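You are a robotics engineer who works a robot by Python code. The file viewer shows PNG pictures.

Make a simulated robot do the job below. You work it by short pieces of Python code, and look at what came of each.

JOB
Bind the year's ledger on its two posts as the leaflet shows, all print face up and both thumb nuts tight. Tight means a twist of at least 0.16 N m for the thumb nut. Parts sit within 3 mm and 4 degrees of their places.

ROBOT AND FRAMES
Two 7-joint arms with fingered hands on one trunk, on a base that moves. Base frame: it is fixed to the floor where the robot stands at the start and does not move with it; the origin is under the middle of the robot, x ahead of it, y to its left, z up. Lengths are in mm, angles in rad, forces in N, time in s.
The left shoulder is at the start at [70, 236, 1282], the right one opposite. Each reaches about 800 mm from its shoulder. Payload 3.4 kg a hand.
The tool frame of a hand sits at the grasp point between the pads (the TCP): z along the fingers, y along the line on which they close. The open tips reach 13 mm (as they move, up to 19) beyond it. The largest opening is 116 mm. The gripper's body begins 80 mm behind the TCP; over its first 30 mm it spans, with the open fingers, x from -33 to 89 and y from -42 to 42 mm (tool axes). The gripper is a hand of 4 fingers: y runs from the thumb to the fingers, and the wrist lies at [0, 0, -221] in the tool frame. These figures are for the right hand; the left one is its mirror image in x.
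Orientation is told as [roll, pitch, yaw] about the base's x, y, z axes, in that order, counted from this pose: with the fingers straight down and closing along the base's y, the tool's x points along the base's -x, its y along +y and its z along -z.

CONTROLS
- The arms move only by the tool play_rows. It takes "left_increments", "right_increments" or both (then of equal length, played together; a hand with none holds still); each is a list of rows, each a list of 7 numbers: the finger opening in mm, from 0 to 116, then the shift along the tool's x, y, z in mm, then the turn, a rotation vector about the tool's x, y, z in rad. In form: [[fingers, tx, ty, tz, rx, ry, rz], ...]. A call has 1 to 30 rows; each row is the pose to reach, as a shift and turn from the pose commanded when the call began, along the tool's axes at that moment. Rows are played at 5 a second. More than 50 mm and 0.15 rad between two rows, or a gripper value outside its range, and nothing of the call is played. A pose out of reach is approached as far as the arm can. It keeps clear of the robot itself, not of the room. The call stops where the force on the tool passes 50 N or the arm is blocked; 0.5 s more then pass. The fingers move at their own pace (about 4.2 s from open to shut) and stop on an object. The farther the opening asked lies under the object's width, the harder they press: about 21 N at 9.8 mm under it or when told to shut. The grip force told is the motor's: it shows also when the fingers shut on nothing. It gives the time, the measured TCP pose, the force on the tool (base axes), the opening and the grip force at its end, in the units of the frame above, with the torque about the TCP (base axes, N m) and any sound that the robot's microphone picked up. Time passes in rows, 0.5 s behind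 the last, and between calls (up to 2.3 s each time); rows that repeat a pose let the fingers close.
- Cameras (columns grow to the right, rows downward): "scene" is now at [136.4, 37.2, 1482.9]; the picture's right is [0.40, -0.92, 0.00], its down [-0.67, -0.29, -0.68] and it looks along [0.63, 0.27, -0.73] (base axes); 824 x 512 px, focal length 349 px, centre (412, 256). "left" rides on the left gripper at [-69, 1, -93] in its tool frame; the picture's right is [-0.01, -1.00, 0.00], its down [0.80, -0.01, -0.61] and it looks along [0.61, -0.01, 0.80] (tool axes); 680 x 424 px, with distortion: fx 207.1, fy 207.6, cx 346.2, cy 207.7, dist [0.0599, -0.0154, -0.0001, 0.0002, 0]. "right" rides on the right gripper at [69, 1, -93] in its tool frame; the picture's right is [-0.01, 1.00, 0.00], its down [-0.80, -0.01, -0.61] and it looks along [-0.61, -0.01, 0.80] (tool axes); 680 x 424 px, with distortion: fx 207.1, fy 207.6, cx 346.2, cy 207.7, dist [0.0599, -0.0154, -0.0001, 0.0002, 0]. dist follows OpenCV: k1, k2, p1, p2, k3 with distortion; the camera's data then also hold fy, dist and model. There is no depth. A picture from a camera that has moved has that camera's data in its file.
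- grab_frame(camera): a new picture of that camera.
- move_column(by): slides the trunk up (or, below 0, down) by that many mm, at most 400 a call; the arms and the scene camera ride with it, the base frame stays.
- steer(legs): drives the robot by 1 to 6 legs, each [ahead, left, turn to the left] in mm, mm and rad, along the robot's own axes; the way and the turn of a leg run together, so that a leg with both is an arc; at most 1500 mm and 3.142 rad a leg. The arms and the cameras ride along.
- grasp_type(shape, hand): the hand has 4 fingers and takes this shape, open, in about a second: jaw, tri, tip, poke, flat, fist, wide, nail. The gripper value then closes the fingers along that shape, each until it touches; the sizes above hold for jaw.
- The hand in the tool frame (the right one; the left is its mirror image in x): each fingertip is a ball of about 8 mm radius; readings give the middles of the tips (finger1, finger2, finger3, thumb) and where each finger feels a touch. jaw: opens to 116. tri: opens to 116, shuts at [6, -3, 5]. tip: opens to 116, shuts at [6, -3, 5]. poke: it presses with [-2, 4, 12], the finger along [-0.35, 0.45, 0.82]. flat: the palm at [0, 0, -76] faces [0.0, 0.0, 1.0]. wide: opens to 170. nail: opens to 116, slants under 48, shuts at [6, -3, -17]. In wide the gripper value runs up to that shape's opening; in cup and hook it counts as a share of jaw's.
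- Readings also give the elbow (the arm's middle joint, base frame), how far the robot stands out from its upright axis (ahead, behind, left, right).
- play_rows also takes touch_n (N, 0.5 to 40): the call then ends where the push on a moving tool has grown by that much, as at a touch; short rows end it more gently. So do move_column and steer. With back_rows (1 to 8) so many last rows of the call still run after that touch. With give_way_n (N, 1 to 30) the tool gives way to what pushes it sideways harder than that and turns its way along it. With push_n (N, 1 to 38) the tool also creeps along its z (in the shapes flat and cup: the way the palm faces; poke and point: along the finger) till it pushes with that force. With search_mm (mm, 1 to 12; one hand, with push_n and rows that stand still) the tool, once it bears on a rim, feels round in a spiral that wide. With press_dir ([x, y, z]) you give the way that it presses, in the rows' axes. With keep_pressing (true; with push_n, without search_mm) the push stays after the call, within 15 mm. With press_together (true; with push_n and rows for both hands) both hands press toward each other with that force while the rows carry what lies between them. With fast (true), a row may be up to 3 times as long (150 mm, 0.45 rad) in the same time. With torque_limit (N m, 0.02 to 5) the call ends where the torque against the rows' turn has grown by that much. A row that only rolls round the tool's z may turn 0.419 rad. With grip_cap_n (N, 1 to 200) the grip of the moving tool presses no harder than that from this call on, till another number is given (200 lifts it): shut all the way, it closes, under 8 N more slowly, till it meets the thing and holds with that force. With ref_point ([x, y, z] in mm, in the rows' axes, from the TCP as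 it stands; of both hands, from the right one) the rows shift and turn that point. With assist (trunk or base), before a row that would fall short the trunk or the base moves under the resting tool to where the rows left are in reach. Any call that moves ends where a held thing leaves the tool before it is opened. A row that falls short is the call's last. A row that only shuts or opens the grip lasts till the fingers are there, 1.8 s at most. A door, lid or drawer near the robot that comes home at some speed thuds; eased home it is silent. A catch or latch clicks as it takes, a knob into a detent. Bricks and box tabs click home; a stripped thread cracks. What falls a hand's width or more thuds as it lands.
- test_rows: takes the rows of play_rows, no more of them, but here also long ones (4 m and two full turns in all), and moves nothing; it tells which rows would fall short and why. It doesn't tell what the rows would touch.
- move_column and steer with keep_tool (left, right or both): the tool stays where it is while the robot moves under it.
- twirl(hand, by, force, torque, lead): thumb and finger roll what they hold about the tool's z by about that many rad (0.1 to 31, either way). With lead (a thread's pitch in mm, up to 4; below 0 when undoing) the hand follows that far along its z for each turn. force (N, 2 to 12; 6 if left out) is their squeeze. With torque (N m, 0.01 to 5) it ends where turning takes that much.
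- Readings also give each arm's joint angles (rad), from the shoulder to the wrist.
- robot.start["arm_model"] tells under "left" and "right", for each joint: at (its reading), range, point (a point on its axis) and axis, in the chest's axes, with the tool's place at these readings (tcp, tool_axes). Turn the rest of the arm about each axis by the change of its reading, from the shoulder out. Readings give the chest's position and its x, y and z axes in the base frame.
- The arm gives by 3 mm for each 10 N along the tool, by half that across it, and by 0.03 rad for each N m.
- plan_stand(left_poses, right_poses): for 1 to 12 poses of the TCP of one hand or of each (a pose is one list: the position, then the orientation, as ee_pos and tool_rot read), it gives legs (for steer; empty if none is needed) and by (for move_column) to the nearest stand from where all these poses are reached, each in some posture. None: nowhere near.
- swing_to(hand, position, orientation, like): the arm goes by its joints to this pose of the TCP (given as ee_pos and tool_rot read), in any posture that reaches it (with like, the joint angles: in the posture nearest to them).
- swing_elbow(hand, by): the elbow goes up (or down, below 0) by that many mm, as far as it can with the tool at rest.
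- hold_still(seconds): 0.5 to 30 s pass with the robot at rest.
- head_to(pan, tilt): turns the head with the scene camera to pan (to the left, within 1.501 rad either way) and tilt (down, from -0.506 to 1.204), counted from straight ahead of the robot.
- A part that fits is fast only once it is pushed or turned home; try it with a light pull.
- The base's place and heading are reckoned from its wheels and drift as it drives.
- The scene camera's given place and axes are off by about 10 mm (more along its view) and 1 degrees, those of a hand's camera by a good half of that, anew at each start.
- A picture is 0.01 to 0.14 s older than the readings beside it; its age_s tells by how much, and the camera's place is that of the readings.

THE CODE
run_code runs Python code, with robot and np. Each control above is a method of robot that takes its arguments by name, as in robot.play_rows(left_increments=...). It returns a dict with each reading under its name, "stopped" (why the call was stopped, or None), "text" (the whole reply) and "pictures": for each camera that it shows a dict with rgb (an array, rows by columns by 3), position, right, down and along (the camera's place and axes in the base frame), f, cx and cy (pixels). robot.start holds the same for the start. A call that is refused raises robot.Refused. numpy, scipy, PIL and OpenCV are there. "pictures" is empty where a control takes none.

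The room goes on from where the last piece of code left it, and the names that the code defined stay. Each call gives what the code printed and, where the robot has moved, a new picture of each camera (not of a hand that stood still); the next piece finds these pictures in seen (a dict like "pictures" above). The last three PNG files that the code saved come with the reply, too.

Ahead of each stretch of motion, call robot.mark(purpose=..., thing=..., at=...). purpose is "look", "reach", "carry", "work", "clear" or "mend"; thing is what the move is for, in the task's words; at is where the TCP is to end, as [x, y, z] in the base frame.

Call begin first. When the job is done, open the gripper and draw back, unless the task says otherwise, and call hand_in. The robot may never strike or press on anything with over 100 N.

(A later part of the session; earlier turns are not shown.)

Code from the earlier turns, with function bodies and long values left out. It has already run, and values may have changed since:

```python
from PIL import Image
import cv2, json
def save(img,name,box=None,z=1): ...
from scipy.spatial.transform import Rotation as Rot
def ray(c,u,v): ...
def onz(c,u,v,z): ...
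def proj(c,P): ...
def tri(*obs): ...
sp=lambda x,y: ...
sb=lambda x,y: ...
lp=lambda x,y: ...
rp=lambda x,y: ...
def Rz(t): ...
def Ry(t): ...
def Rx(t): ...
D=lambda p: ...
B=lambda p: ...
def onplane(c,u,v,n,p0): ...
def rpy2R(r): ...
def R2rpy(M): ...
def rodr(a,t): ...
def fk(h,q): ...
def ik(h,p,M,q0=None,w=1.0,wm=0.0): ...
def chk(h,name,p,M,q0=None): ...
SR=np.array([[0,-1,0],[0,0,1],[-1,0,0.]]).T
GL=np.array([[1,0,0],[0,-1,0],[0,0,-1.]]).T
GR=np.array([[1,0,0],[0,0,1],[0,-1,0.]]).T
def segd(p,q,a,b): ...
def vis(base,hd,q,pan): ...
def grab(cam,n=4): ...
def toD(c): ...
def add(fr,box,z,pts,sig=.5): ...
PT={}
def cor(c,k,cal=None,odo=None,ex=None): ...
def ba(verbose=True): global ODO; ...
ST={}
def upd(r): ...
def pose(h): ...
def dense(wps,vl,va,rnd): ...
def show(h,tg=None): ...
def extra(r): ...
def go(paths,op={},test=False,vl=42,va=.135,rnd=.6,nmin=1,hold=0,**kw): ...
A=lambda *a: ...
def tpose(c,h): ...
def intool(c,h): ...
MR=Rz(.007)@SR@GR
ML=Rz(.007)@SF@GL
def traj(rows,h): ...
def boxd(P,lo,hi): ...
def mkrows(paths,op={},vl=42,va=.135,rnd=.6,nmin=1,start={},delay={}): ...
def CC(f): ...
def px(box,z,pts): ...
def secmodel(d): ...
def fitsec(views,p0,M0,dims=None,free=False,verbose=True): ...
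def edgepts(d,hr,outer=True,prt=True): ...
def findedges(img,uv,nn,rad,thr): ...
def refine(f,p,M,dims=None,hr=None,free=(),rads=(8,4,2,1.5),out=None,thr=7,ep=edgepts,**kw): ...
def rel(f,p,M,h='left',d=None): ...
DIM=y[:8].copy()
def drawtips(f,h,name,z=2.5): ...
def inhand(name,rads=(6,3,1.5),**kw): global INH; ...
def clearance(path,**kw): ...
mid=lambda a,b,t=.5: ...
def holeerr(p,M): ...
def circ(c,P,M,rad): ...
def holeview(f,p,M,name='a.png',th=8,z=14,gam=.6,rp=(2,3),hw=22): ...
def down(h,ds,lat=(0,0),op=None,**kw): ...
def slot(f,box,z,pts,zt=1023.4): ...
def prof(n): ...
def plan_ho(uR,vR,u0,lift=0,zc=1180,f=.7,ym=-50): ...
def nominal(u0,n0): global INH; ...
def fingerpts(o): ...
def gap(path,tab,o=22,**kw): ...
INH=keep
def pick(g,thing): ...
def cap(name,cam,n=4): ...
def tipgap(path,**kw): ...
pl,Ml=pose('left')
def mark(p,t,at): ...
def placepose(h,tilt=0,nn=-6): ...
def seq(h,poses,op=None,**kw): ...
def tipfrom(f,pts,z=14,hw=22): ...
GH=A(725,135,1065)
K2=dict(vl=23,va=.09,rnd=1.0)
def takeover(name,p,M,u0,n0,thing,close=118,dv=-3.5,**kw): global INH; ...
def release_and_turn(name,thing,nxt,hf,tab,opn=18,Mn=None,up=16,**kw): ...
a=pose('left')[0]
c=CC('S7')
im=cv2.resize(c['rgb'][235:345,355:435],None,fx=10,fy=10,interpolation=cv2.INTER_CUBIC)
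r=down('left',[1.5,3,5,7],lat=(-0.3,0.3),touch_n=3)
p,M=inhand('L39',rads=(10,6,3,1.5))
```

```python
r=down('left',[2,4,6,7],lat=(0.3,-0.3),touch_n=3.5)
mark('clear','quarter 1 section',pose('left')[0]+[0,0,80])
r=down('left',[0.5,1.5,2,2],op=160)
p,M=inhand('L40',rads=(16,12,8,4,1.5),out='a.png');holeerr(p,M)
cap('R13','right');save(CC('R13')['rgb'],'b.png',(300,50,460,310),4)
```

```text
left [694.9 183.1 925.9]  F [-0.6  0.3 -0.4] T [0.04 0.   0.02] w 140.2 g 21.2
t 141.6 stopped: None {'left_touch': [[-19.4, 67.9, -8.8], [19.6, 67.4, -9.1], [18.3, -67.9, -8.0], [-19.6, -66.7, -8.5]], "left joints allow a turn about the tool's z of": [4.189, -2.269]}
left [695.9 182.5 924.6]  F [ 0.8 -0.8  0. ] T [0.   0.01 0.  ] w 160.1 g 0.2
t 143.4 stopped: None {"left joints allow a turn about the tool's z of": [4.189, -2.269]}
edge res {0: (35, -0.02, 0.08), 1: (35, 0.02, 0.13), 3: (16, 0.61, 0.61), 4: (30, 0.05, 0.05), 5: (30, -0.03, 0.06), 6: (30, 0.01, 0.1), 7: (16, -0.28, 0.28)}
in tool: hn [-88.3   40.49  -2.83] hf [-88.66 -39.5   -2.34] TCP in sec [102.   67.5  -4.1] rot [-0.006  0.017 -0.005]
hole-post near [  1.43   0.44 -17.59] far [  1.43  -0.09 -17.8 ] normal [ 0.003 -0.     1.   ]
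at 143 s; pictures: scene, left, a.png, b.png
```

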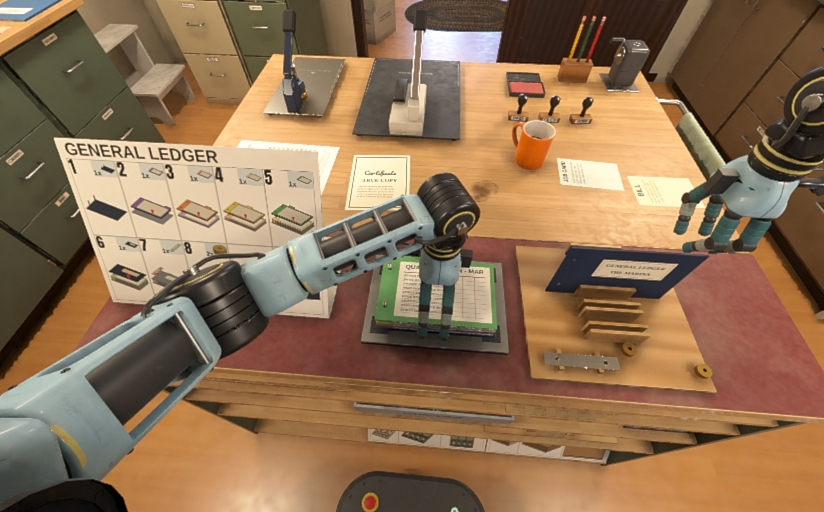

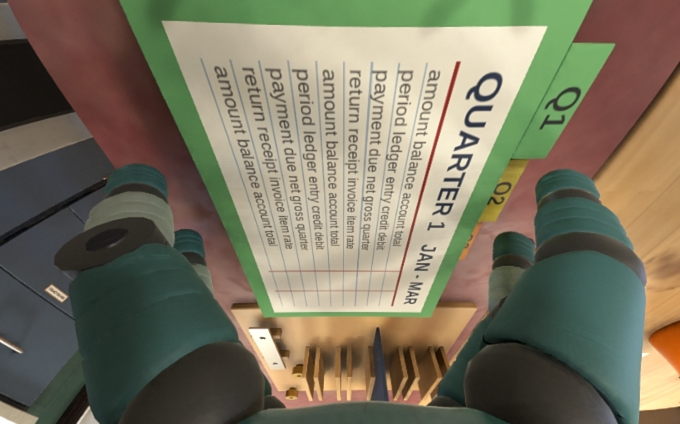

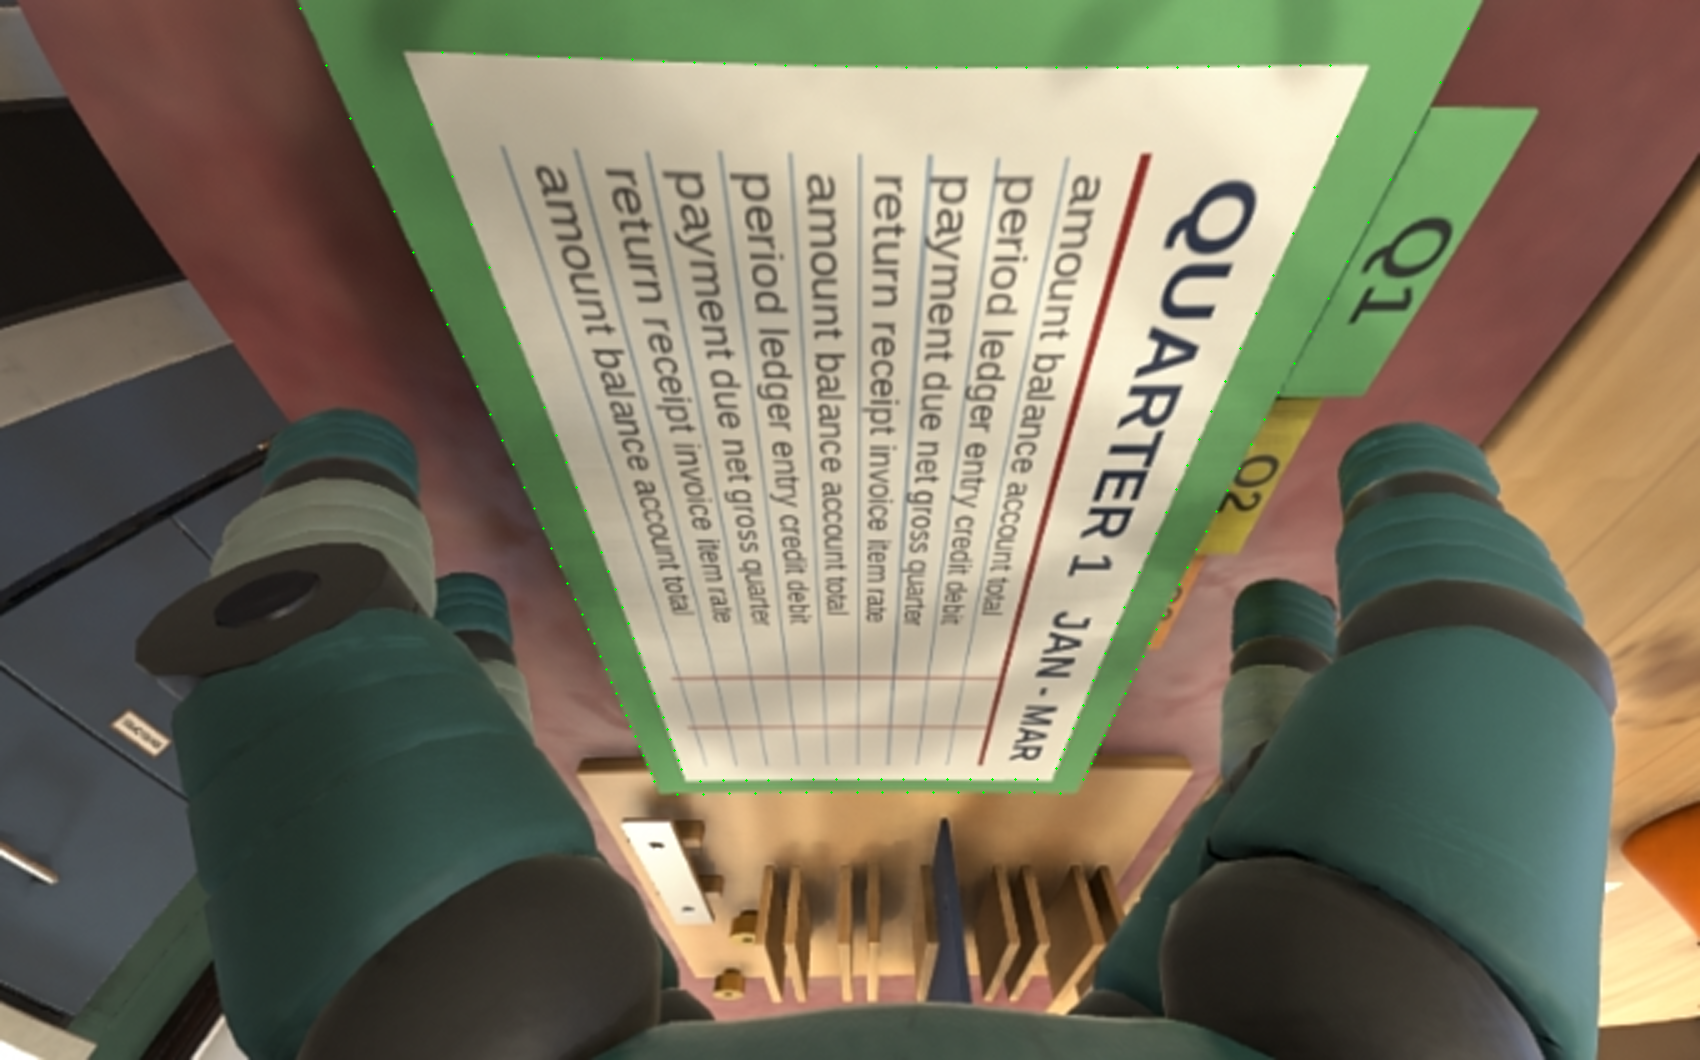

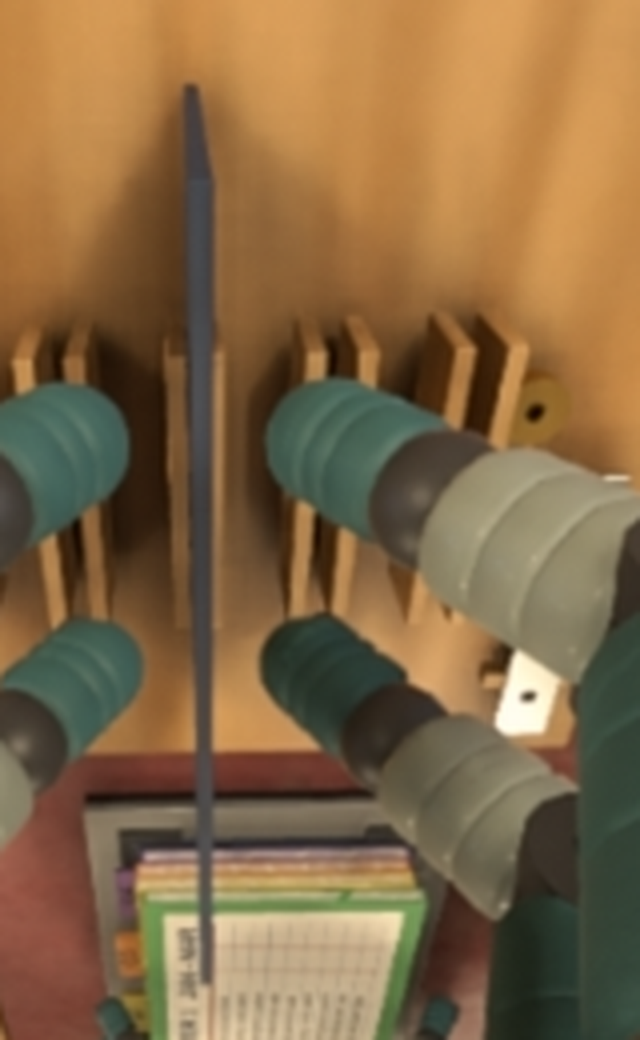

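```python
a,b=slot('R13',(300,50),4,[(186,180),(214,180),(199,985),(213,985)],1029)
g=a+(b-a)*(216-173)/216;g[2]=1011;print(g)
assert abs(g[0]-737)<2
pl,Ml=pose('left');mark('reach','front cover',g)
r=go({'left':[(pl+[0,0,25],Ml),(A(696,208,985),ML)],'right':[(g+[0,0,30],MR),(g,MR)]},{'left':164},vl={'left':16,'right':12})
ta=pose('left')[0];cap('L41','left',6);print('reading - camera',(ta-pose('left')[0]).round(2));holeview('L41',None,None,'a.png')
if np.linalg.norm(r['right_ft_force'])<3:
    Mw=Rz(-1.1)@Ry(.28)@SR;pr,Mr=pose('right')
    r=go({'left':[(GH+Mw@A(-25,0,66),Mw@GL)],'right':[(pr,Mr)]},{'right':0},vl=35)
    pr,Mr=pose('right');uR=216-(pr[1]-a[1]);vR=140.5-(1029-pr[2]);print(uR,vR)
    MH=Rz(-1.1)@Ry(.10)@SR
    path,ok=plan_ho(uR,vR-2.7,105,lift=55,ym=-40,f=.75,zc=1120)
```

```text
right end [ 735.  -246.8 1029. ] left end [ 733.6  -32.2 1029. ] thick 4.0
[ 734.717 -204.08  1011.   ]
Traceback (most recent call last):
  File "code73", line 4, in <module>
    assert abs(g[0]-737)<2
           ^^^^^^^^^^^^^^^
AssertionError
at 143 s; pictures: none, as the robot has not moved
```

```python
print(pose('right')[0],intool(CC('R13'),'right')['position'])
g=A(pose('right')[0][0]-.4,-204,1011)
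pl,Ml=pose('left');mark('reach','front cover',g)
r=go({'left':[(pl+[0,0,25],Ml),(A(696,208,985),ML)],'right':[(g+[0,0,30],MR),(g,MR)]},{'left':164},vl={'left':16,'right':12})
ta=pose('left')[0];cap('L41','left',6);print('reading - camera',(ta-pose('left')[0]).round(2));holeview('L41',None,None,'a.png')
if np.linalg.norm(r['right_ft_force'])<3:
    Mw=Rz(-1.1)@Ry(.28)@SR;pr,Mr=pose('right')
    r=go({'left':[(GH+Mw@A(-25,0,66),Mw@GL)],'right':[(pr,Mr)]},{'right':0},vl=35)
    pr,Mr=pose('right');uR=216-(pr[1]-a[1]);vR=140.5-(1029-pr[2]);print(uR,vR)
    MH=Rz(-1.1)@Ry(.10)@SR
    path,ok=plan_ho(uR,vR-2.7,105,lift=55,ym=-40,f=.75,zc=1100)
```

```text
[ 736.88  -204.707 1071.2  ] [ 64.083  -0.142 -93.667]
left [694.3 208.9 985.3] err [-1.7  0.9  0.3] [-0.003 -0.004 -0.005] F [-0.6 -0.3  0.6] T [-0.01  0.   -0.01] w 164.7 g 0.1
right [ 736.5 -202.  1010.1] err [-0.   2.  -0.9] [-0.001  0.004  0.005] F [-0.6 -0.3  0.4] T [ 0.01  0.01 -0.01] w 18.0 g 0.0
t 145.5 stopped: None {"left joints allow a turn about the tool's z of": [4.189, -1.92], "right joints allow a turn about the tool's z of": [2.618, -3.316]}
reading - camera [-0.17  0.3  -0.32]
left [ 719.8  204.  1082.5] err [ 1.3  1.1 -0.7] [0.003 0.009 0.008] F [-0.4  0.4  0.4] T [-0.02 -0.02 -0.03] w 164.7 g 0.1
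right [ 736.6 -201.9 1010. ] err [ 0.1  0.2 -0.1] [0. 0. 0.] F [-0.9  0.3  0. ] T [0.02 0.   0.01] w 1.8 g 20.7
t 150.0 stopped: None {'right_touch': [[19.1, 1.8, 4.3], [-19.2, 2.0, 4.0], [-18.8, -2.7, 4.3], [19.3, -1.7, 3.1]], "left joints allow a turn about the tool's z of": [3.84, -3.84], "right joints allow a turn about the tool's z of": [2.618, -3.316]}
171.0636379539746 121.5
[(2, 218), (2, 214), (2, 206), (1, 193), (5, 178), (12, 164), (22, 155), (32, 149), (42, 144), (52, 140), (62, 137), (71, 134), (79, 130), (86, 121), (92, 107), (-1, 90), (-1, 73), (-1, 60), (-1, 52), (-1, 49)]
every row is in reach
at 150 s; pictures: scene, right, left, a.png
```

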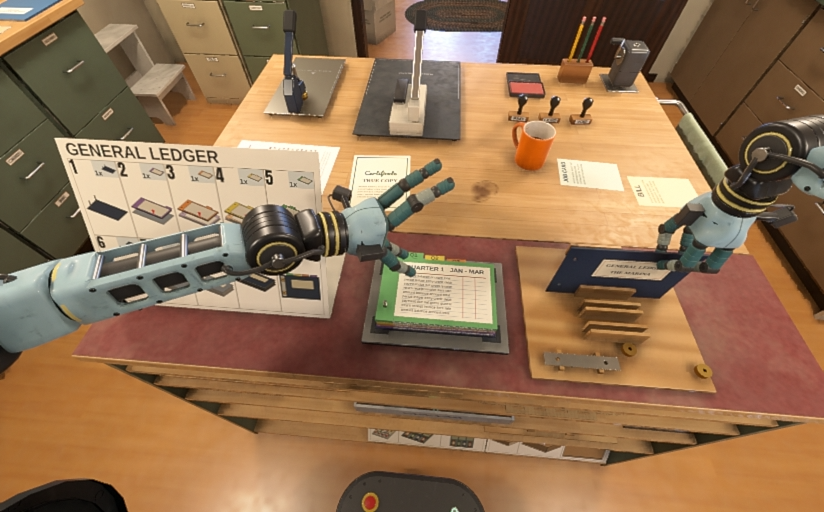

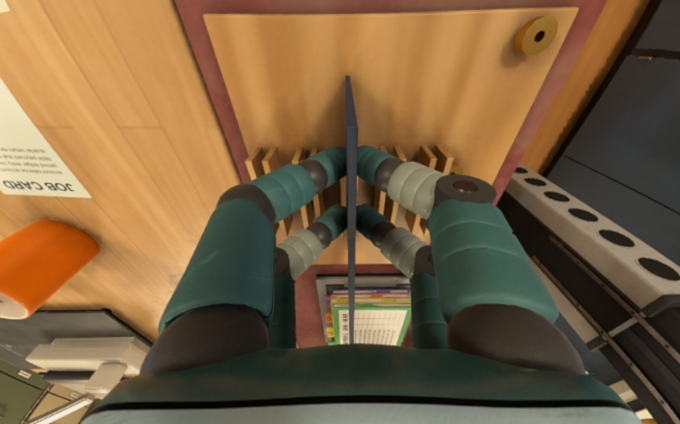

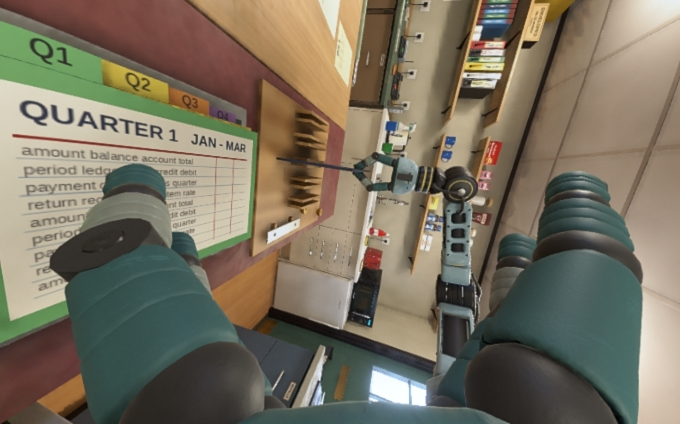

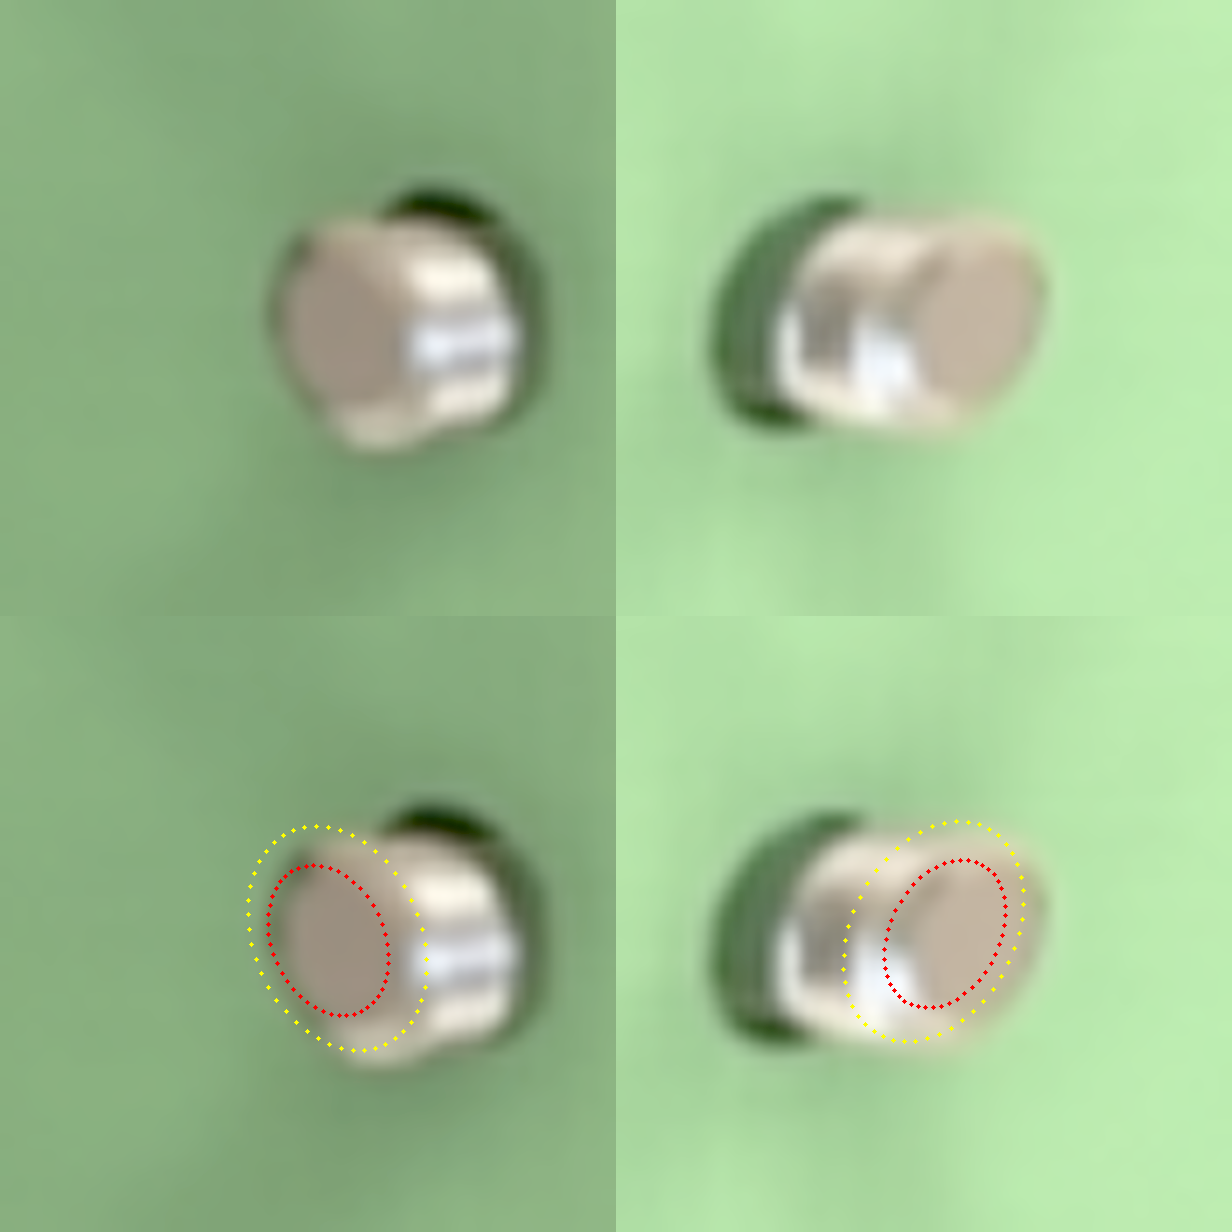

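```python
T=tipfrom('L41',[(345,328),(977,322)]);print(T)
for k,t in zip(('pn1','pf1'),T): PT[k][:2]=.35*PT[k][:2]+.65*t[:2]
mark('carry','front cover',path['right'][-1][0])
r=go(path,**K2)
cap('L42','left',8);save(CC('L42')['rgb'],'a.png',(180,0,540,300),4)
```

```text
[[656.232 271.063 946.95 ]
 [736.226 271.44  946.95 ]]
right [ 672.8   95.6 1116.3] err [ 2.6 -1.3  0.7] [-0.003 -0.001  0.001] F [ 0.6 -0.9 -1.1] T [-0.03  0.08  0.  ] w 1.8 g 20.7
t 155.8 stopped: None {'right_touch': [[19.2, 2.3, 3.8], [-19.5, 2.4, 4.4], [-19.3, -1.3, 4.8], [19.1, -2.0, 3.6]], "right joints allow a turn about the tool's z of": [1.047, -5.236]}
at 156 s; pictures: scene, right, a.png
```

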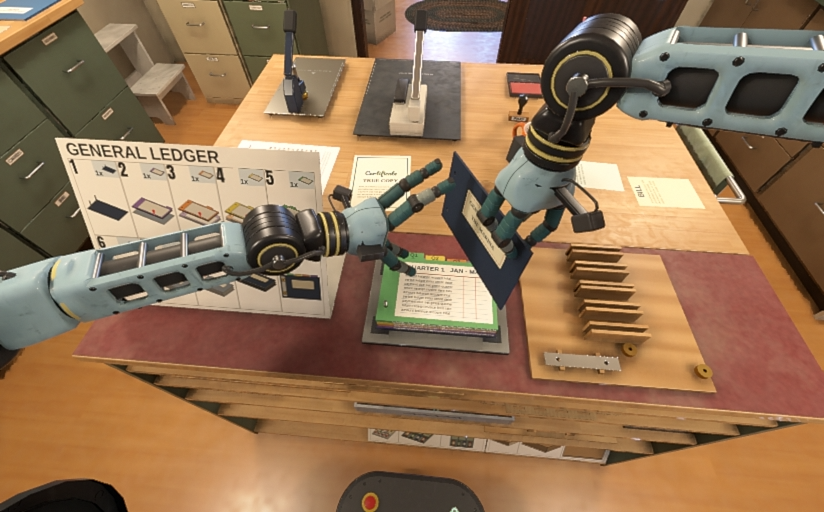

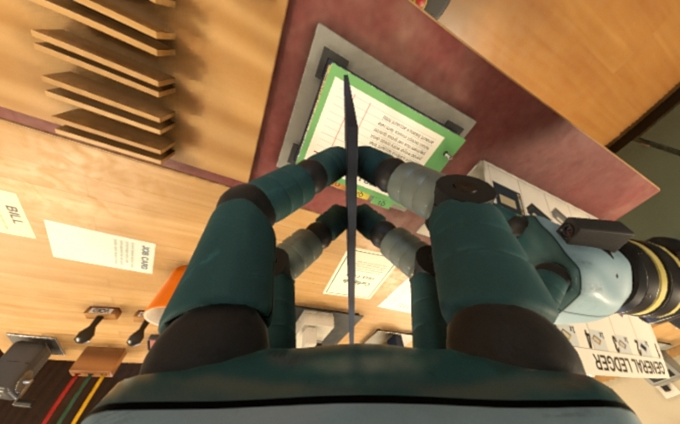

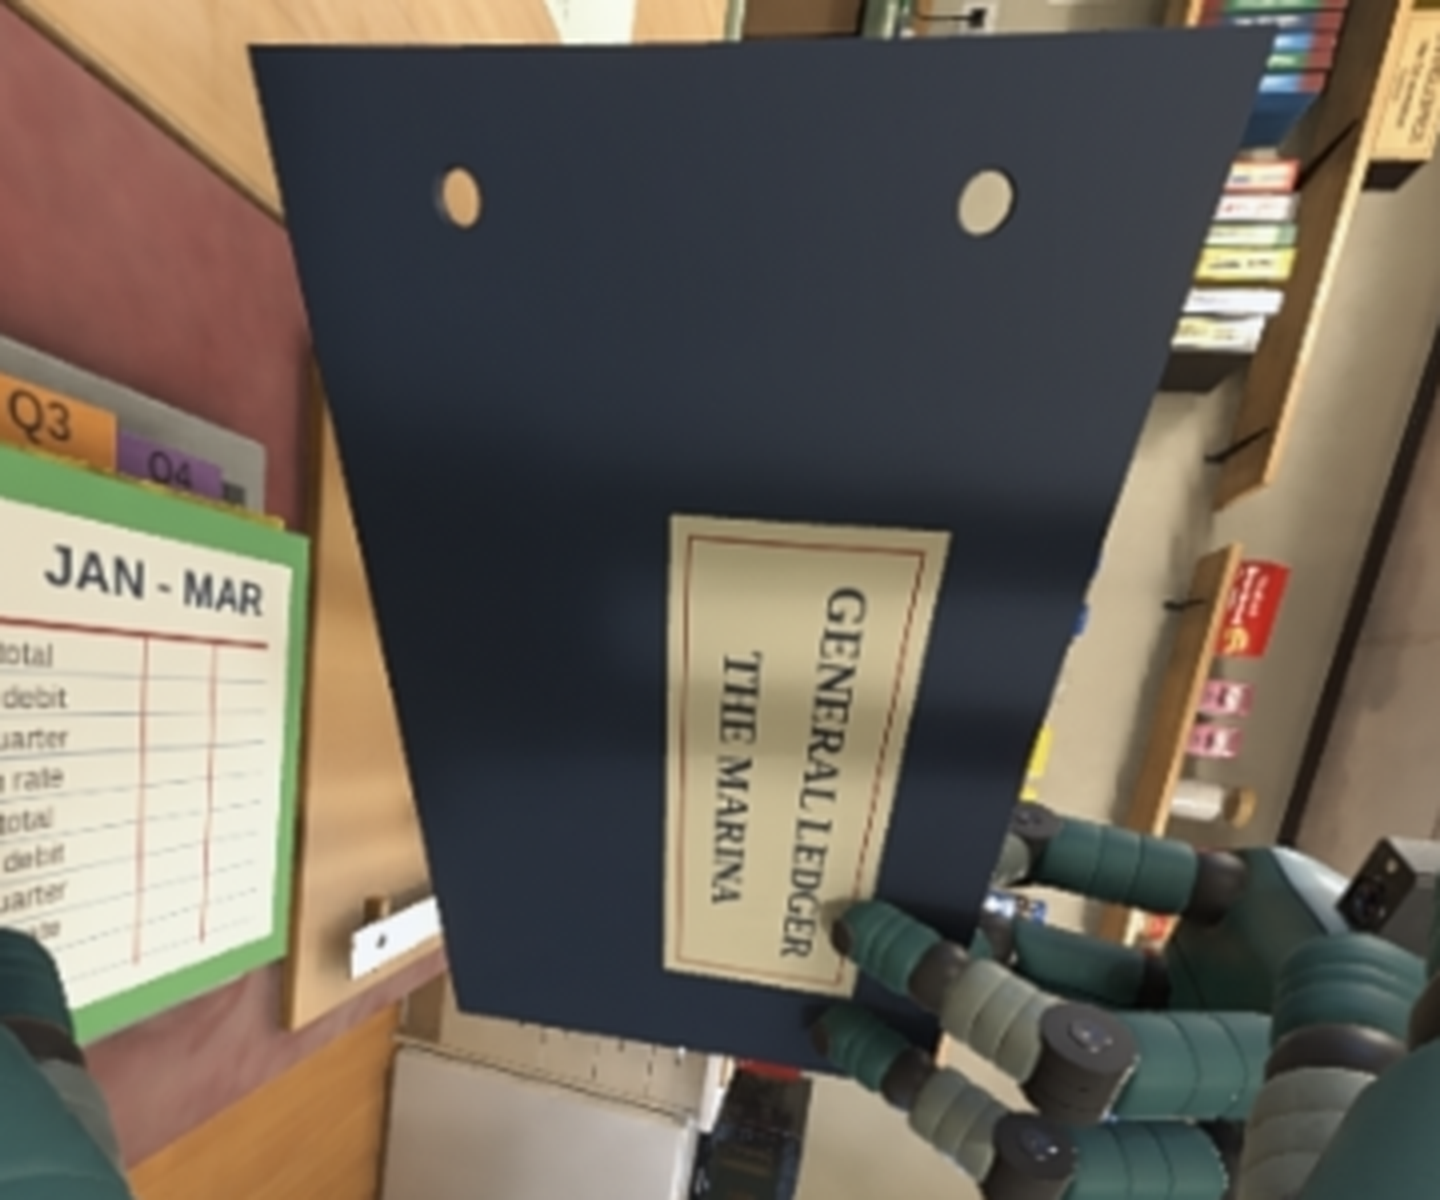

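```python
DIMS=DIM.copy();DIM=A(216,139,17,69.5,65,180,60,115)
pr,Mr=pose('right');M=Mr@GR.T;p=pr-M@A(uR,vR,-2)
v=px((180,0),4,dict(BL=(248,45),TL=(1278,27),BR=(459,1010),hn=(457,197),hf=(987.5,203),pBL=(671,515),pTL=(951,532),pBR=(664,968),pTR=(851,999)))
p,M,d=fitsec([('L42',v,.25)],p,M,free=True);print(d)
p,M,y=refine('L42',p,M,dims=d,free=(0,1,2,3,4,5,6,7,8),rads=(3,1.5),out='a.png');print(y)
DIM=y[:8].copy();rel('L42',p,M);print([(M.T@(pr+Mr@np.array(t)-p)).round(1) for t in ST['right_fingertips']])
```

```text
res [ 0.1  0.  -0.  -0.  -0.2  0.   0.  -0.2  0.   0.1 -0.5 -0.8  0.   0.7  0.8  0.5  0.  -0.5]
[214.449 139.824  16.579  70.011  61.407 182.118  64.752 115.071]
edge res {0: (40, -0.01, 0.08), 1: (39, 0.08, 0.14), 2: (24, -0.0, 0.1), 3: (15, 0.01, 0.15), 4: (30, 0.01, 0.11), 5: (29, 0.02, 0.08), 6: (30, 0.01, 0.09), 7: (16, 0.01, 0.09), 8: (32, 0.24, 0.24), 9: (32, -0.07, 0.07)}
[218.883 142.798  17.154  71.904  62.782 185.32   66.007 117.361   3.418]
in tool: hn [-63.26  35.47  81.42] hf [-63.91 -42.85  65.13] TCP in sec [81.3 82.7 72.1] rot [ 0.205  0.008 -0.007]
[array([191.2, 117.2,   7.5]), array([152.6, 117.9,   7.3]), array([152.5, 118. ,  -7.3]), array([191.4, 117.2,  -7.2])]
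at 156 s; pictures: a.png
```

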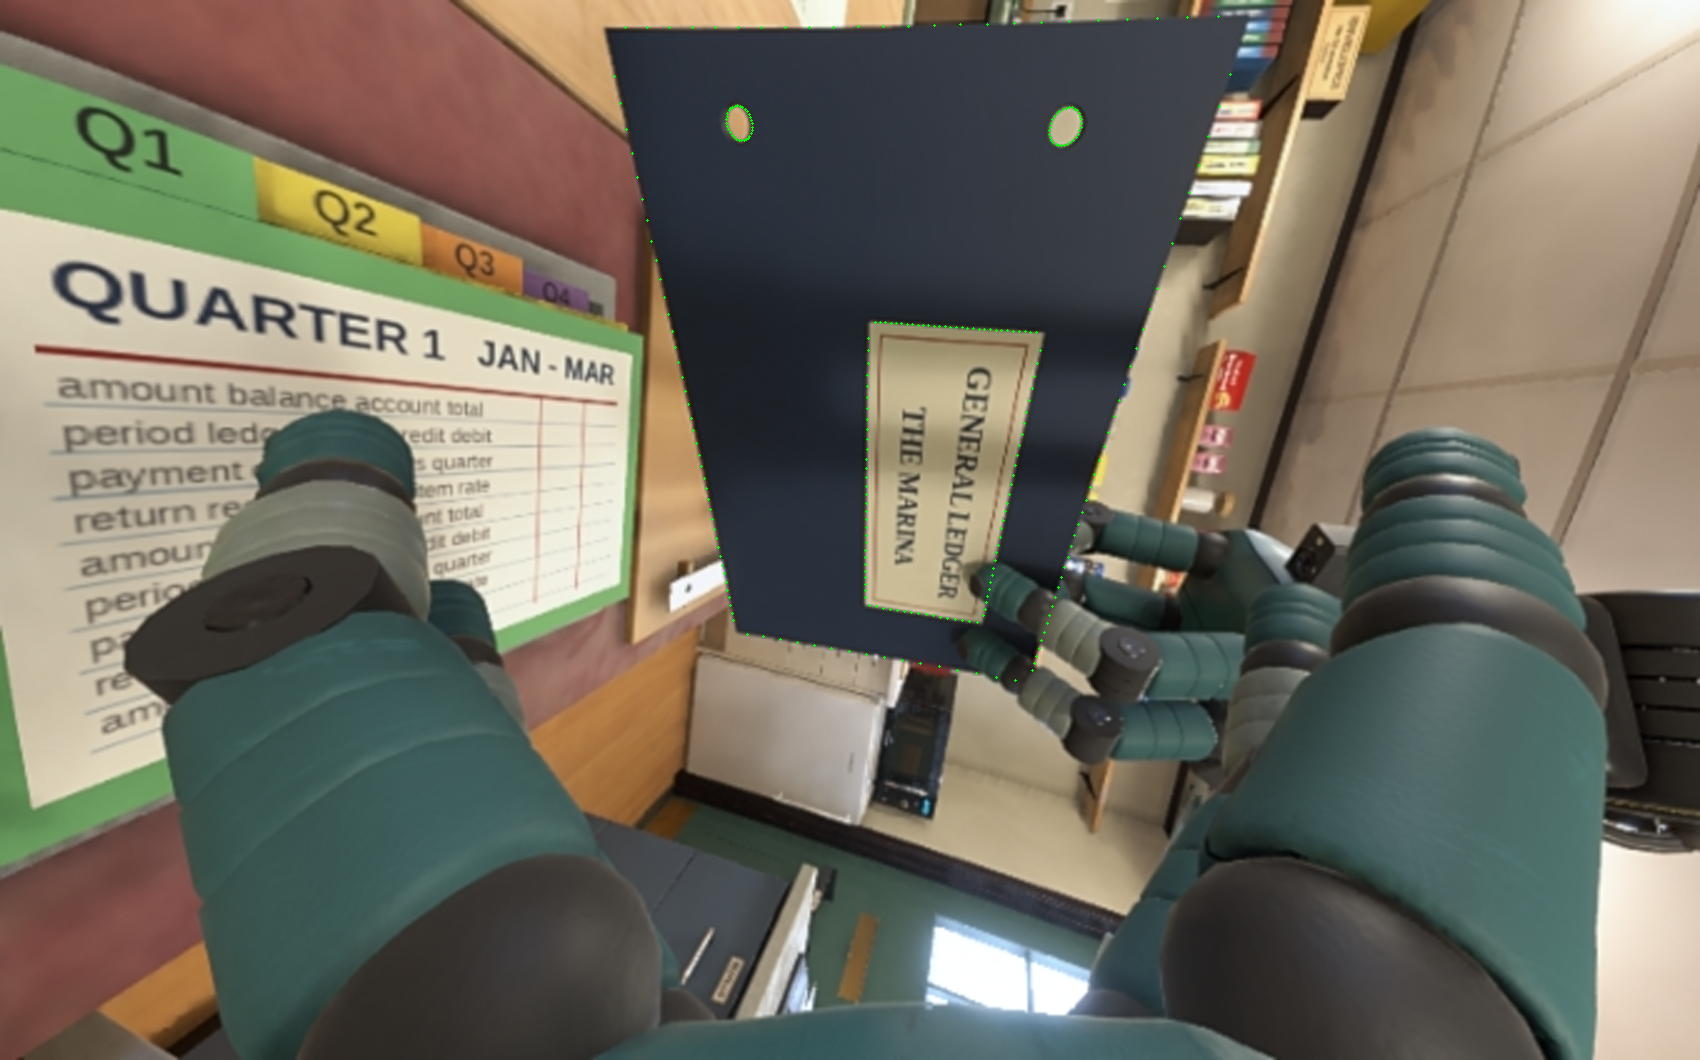

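```python
def epc(d,hr): E=edgepts(d,hr);return E[E[:,4]<8]
p,M,d=fitsec([('L42',v,.25)],p,M,free=True,verbose=False);d[1]=139.8;d[3]=69.9
p,M,y=refine('L42',p,M,dims=d,free=(0,4,5,6,7),rads=(3,1.5),ep=epc);print(y);DIM=y[:8].copy()
c=CC('L42');hh=[(M.T@(onplane(c,*v[k],M[:,2],p)-p)) for k in('hn','hf')];print(hh);DIM[2]=np.mean([h[0] for h in hh])
print([(M.T@(pr+Mr@np.array(t)-p)).round(1) for t in ST['right_fingertips']])
res=takeover('L43',p,M,103.5,-15.5,'front cover',close=122,dv=-4,ep=epc)
```

```text
edge res {0: (40, -0.0, 0.08), 1: (39, 0.02, 0.12), 2: (24, -0.0, 0.14), 3: (15, 0.01, 0.1), 4: (30, 0.01, 0.11), 5: (29, 0.03, 0.07), 6: (30, 0.01, 0.09), 7: (16, 0.01, 0.08)}
[214.315 139.8    16.579  69.9    61.465 181.485  64.602 114.885   3.6  ]
[array([16.698, 30.153, -0.   ]), array([ 16.716, 109.89 ,   0.   ])]
[array([190.9, 115.1,   4.2]), array([152.3, 115.8,   4. ]), array([152.2, 115.9, -10.6]), array([191.1, 115.2, -10.5])]
left [ 735.   120.8 1060.5] err [-1.  -0.2 -0.9] [ 0.002  0.004 -0.004] F [ 0.4 -0.2  0.2] T [-0.01  0.02 -0.01] w 164.7 g 0.1
t 157.9 stopped: None {'right_touch': [[19.2, 1.5, 3.3], [-19.2, 2.1, 4.4], [-18.3, -2.0, 3.5], [18.4, -1.9, 3.8]], "left joints allow a turn about the tool's z of": [3.665, -6.283]}
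[0.806, 0.648, -1.323, 1.803, -2.004, -0.016, -0.19]
edge res {0: (35, 0.01, 0.1), 1: (27, -0.01, 0.07), 3: (13, 0.05, 0.16), 4: (30, 0.08, 0.1), 5: (23, 0.08, 0.08), 6: (30, -0.02, 0.09), 7: (16, -0.09, 0.09)}
in tool: hn [-87.5   35.15 -13.79] hf [-87.18 -44.85 -13.48] TCP in sec [104.1  65.5 -13.2] rot [-0.004 -0.005  0.004]
left [ 735.8  118.4 1061.8]  F [-1.3  3.9  0.6] T [-0.11 -0.04 -0.03] w 144.6 g 20.8
right [ 671.9   94.8 1116. ]  F [ 1.7 -3.5 -1.2] T [-0.06  0.08 -0.23] w 1.6 g 20.7
t 159.7 stopped: None {'left_mean force': [-2.13, 1.97, 0.63], 'left_touch': [[-18.8, 68.3, -9.4], [18.8, 69.1, -10.3], [19.2, -72.1, -10.3], [-18.5, -71.6, -9.6]], 'right_mean force': [1.94, -1.86, -1.92], 'right_touch': [[18.5, 2.0, 4.3], [-17.8, 1.3, 3.1], [-18.9, -3.6, 3.9], [18.6, -1.7, 3.6]], "left joints allow a turn about the tool's z of": [3.665, -6.283]}
[[-19.4, 77.2, -1.7], [19.1, 76.7, -1.4], [18.3, -80.5, -3.8], [-19.0, -79.1, -3.6]]
edge res {0: (32, 0.01, 0.09), 1: (28, -0.06, 0.11), 3: (13, 0.04, 0.16), 4: (30, 0.08, 0.08), 5: (24, 0.17, 0.17), 6: (30, -0.05, 0.1), 7: (16, -0.14, 0.14)}
in tool: hn [-85.38  38.5   -7.34] hf [-85.93 -41.5   -6.95] TCP in sec [102.   67.8 -10.4] rot [-0.005  0.038 -0.007]
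at 160 s; pictures: scene, left
```

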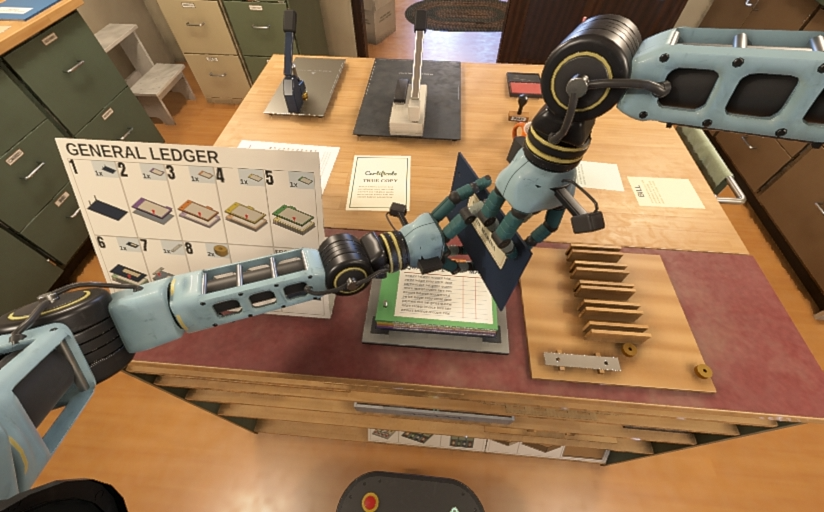

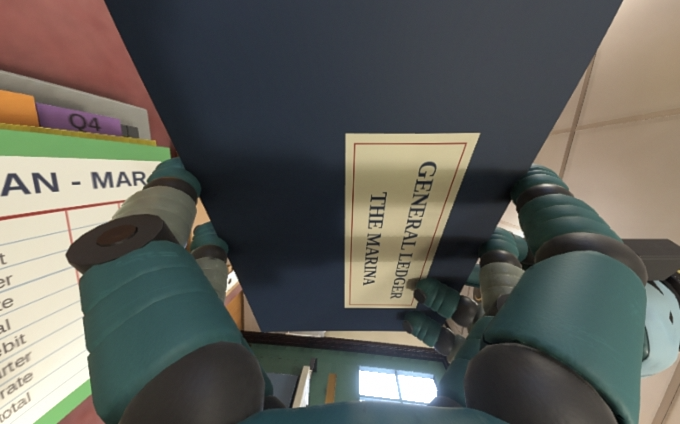

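```python
mark('work','front cover',pose('left')[0]-5*pose('left')[1][:,2])
r=upd(robot.play_rows(left_increments=[[122,0,0,-2,0,0,0],[122,0,0,-4,0,0,0]]+[[122,0,0,-5.5,0,0,0]]*3));show('left');show('right');extra(r)
print('outward force on left',D(r['left_mean force'])@pose('left')[1][:,2])
p,M=inhand('L44',rads=(10,6,3,1.5),ep=epc)
```

```text
left [ 734.   124.1 1061.6]  F [-0.3  1.2  0.8] T [-0.1  -0.06  0.  ] w 144.1 g 20.8
right [ 671.5   95.3 1116. ]  F [ 0.6 -1.1 -2.1] T [-0.02  0.14 -0.12] w 1.0 g 21.0
t 161.0 stopped: None {'left_mean force': [-1.29, 1.18, 0.61], 'left_touch': [[-19.5, 67.6, -9.3], [19.4, 68.7, -9.8], [18.7, -72.8, -6.7], [-18.9, -73.7, -5.4]], 'right_mean force': [0.94, -1.22, -1.55], 'right_touch': [[18.8, 1.6, 3.9], [-17.8, 1.2, 3.4], [-18.3, -2.7, 4.5], [19.1, -1.9, 3.8]], "left joints allow a turn about the tool's z of": [3.665, -6.283]}
outward force on left -1.7887117543230333
edge res {0: (32, 0.0, 0.08), 1: (28, -0.02, 0.11), 3: (14, 0.05, 0.15), 4: (30, 0.02, 0.08), 5: (24, 0.07, 0.07), 6: (30, 0.0, 0.1), 7: (16, -0.05, 0.1)}
in tool: hn [-85.44  37.41  -7.23] hf [-85.83 -42.55  -5.  ] TCP in sec [102.1  67.1  -8.3] rot [-0.028  0.025 -0.005]
at 161 s; pictures: scene, left
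```

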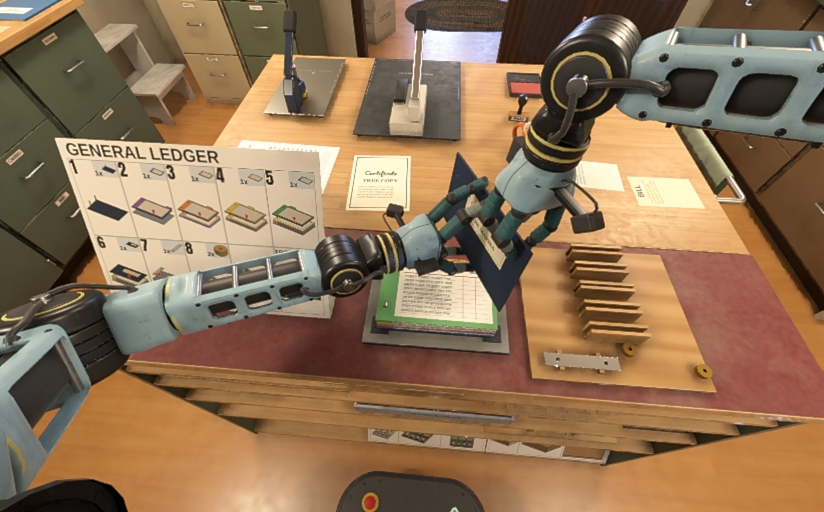

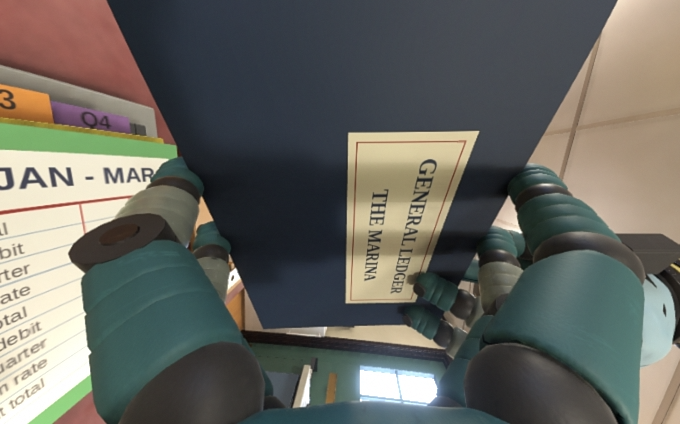

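```python
print(ST['left_fingertips'])
cap('R14','right',8);im=CC('R14')['rgb'];save((255*(im/255.)**.6).astype(np.uint8),'a.png',(270,130,450,350),5)
im=CC('R5')['rgb'];save((255*(im/255.)**.6).astype(np.uint8),'b.png',(270,100,470,320),5)
im=CC('R13')['rgb'];save((255*(im/255.)**.6).astype(np.uint8),'c.png',(300,270,440,350),8)
```

```text
[[-19.1, 76.2, -1.7], [18.5, 76.0, -1.6], [18.8, -78.8, -4.0], [-18.8, -78.0, -3.8]]
at 161 s; pictures: a.png, b.png, c.png
```

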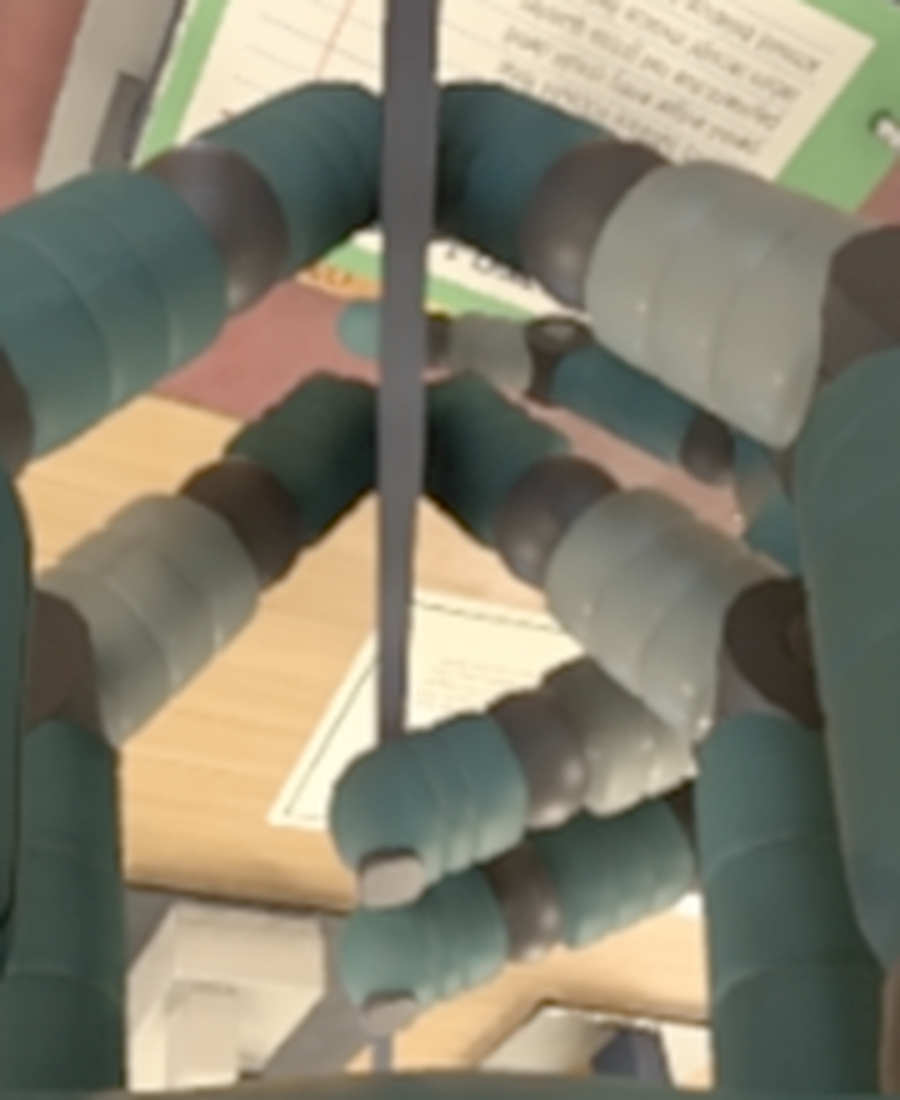

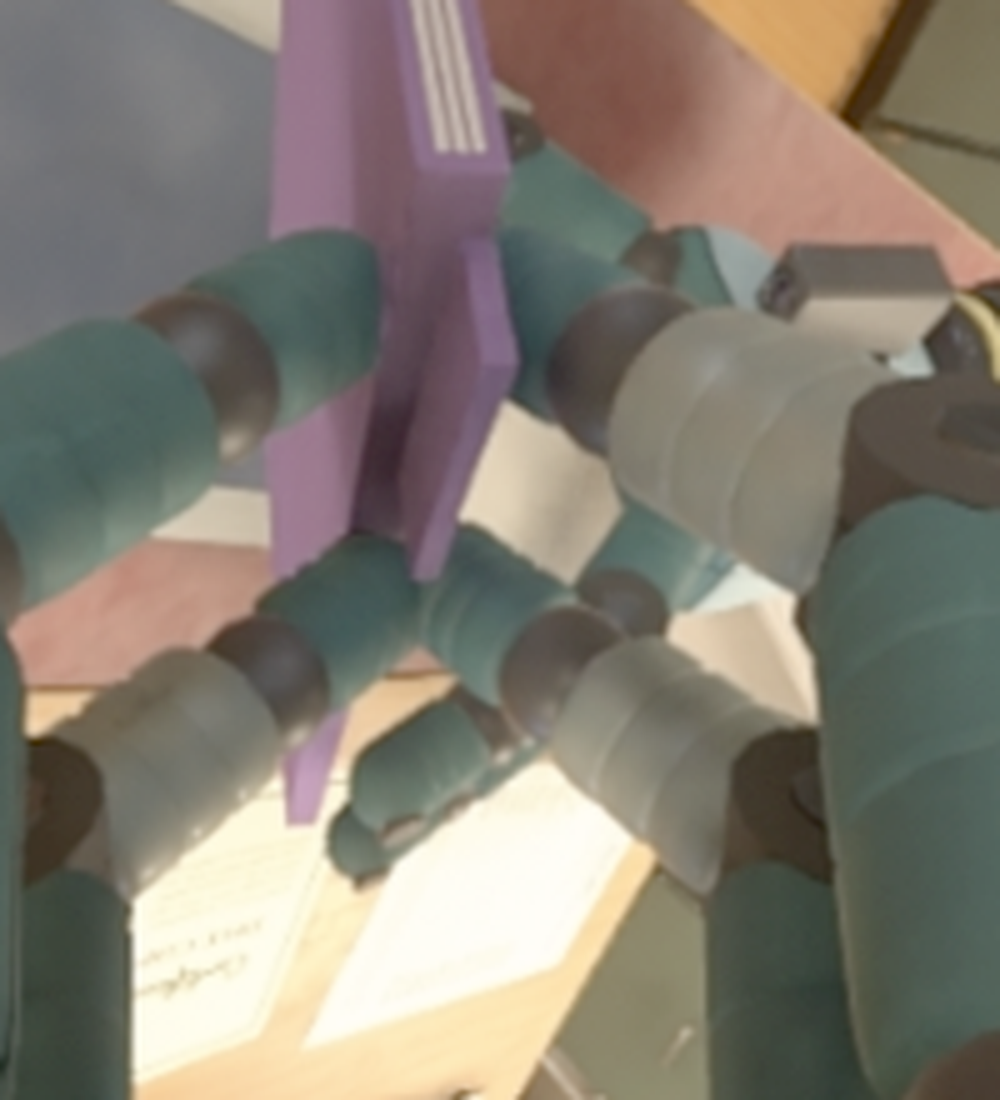

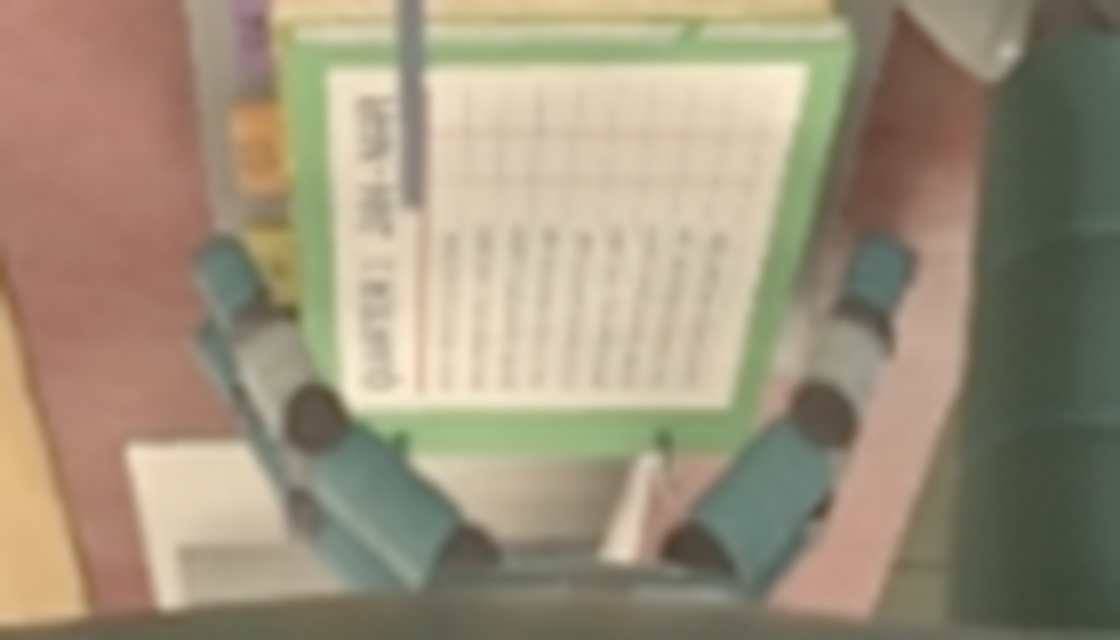

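```python
MEND=True
vc=69.3;g=p+M@A(104,vc,-5.3);mark('mend','front cover',g)
pl,Ml=pose('left')
r=seq('left',[(pl,Ml),(pl,Ml),((pl+g)/2,Ml),(g,Ml),(g,Ml)],op=151);print(r['left_fingertips'])
p,M=inhand('L45',rads=(12,8,4,1.5),ep=epc)
```

```text
left [ 731.6  124.  1063.1] err [ 0.2 -2.3 -0.4] [ 0.002  0.003 -0.   ] F [ 0.5 -0.7  0. ] T [-0.01  0.04 -0.01] w 146.2 g 0.0
t 163.0 stopped: None {'right_touch': [[19.0, 1.9, 3.6], [-17.8, 0.6, 4.4], [-19.1, -3.4, 4.1], [18.9, -2.2, 4.5]], "left joints allow a turn about the tool's z of": [3.665, -6.283]}
[[-19.3, 79.2, -4.3], [18.8, 79.5, -4.0], [18.2, -81.8, -5.8], [-18.7, -80.5, -4.6]]
edge res {0: (35, -0.06, 0.07), 1: (31, -0.03, 0.1), 3: (13, -0.04, 0.15), 4: (30, 0.07, 0.09), 5: (24, 0.08, 0.08), 6: (30, 0.0, 0.1), 7: (16, -0.13, 0.14)}
in tool: hn [-88.53  37.67  -7.57] hf [-88.05 -42.31  -5.66] TCP in sec [104.9  68.3  -7.5] rot [-0.024  0.01   0.006]
at 163 s; pictures: scene
```

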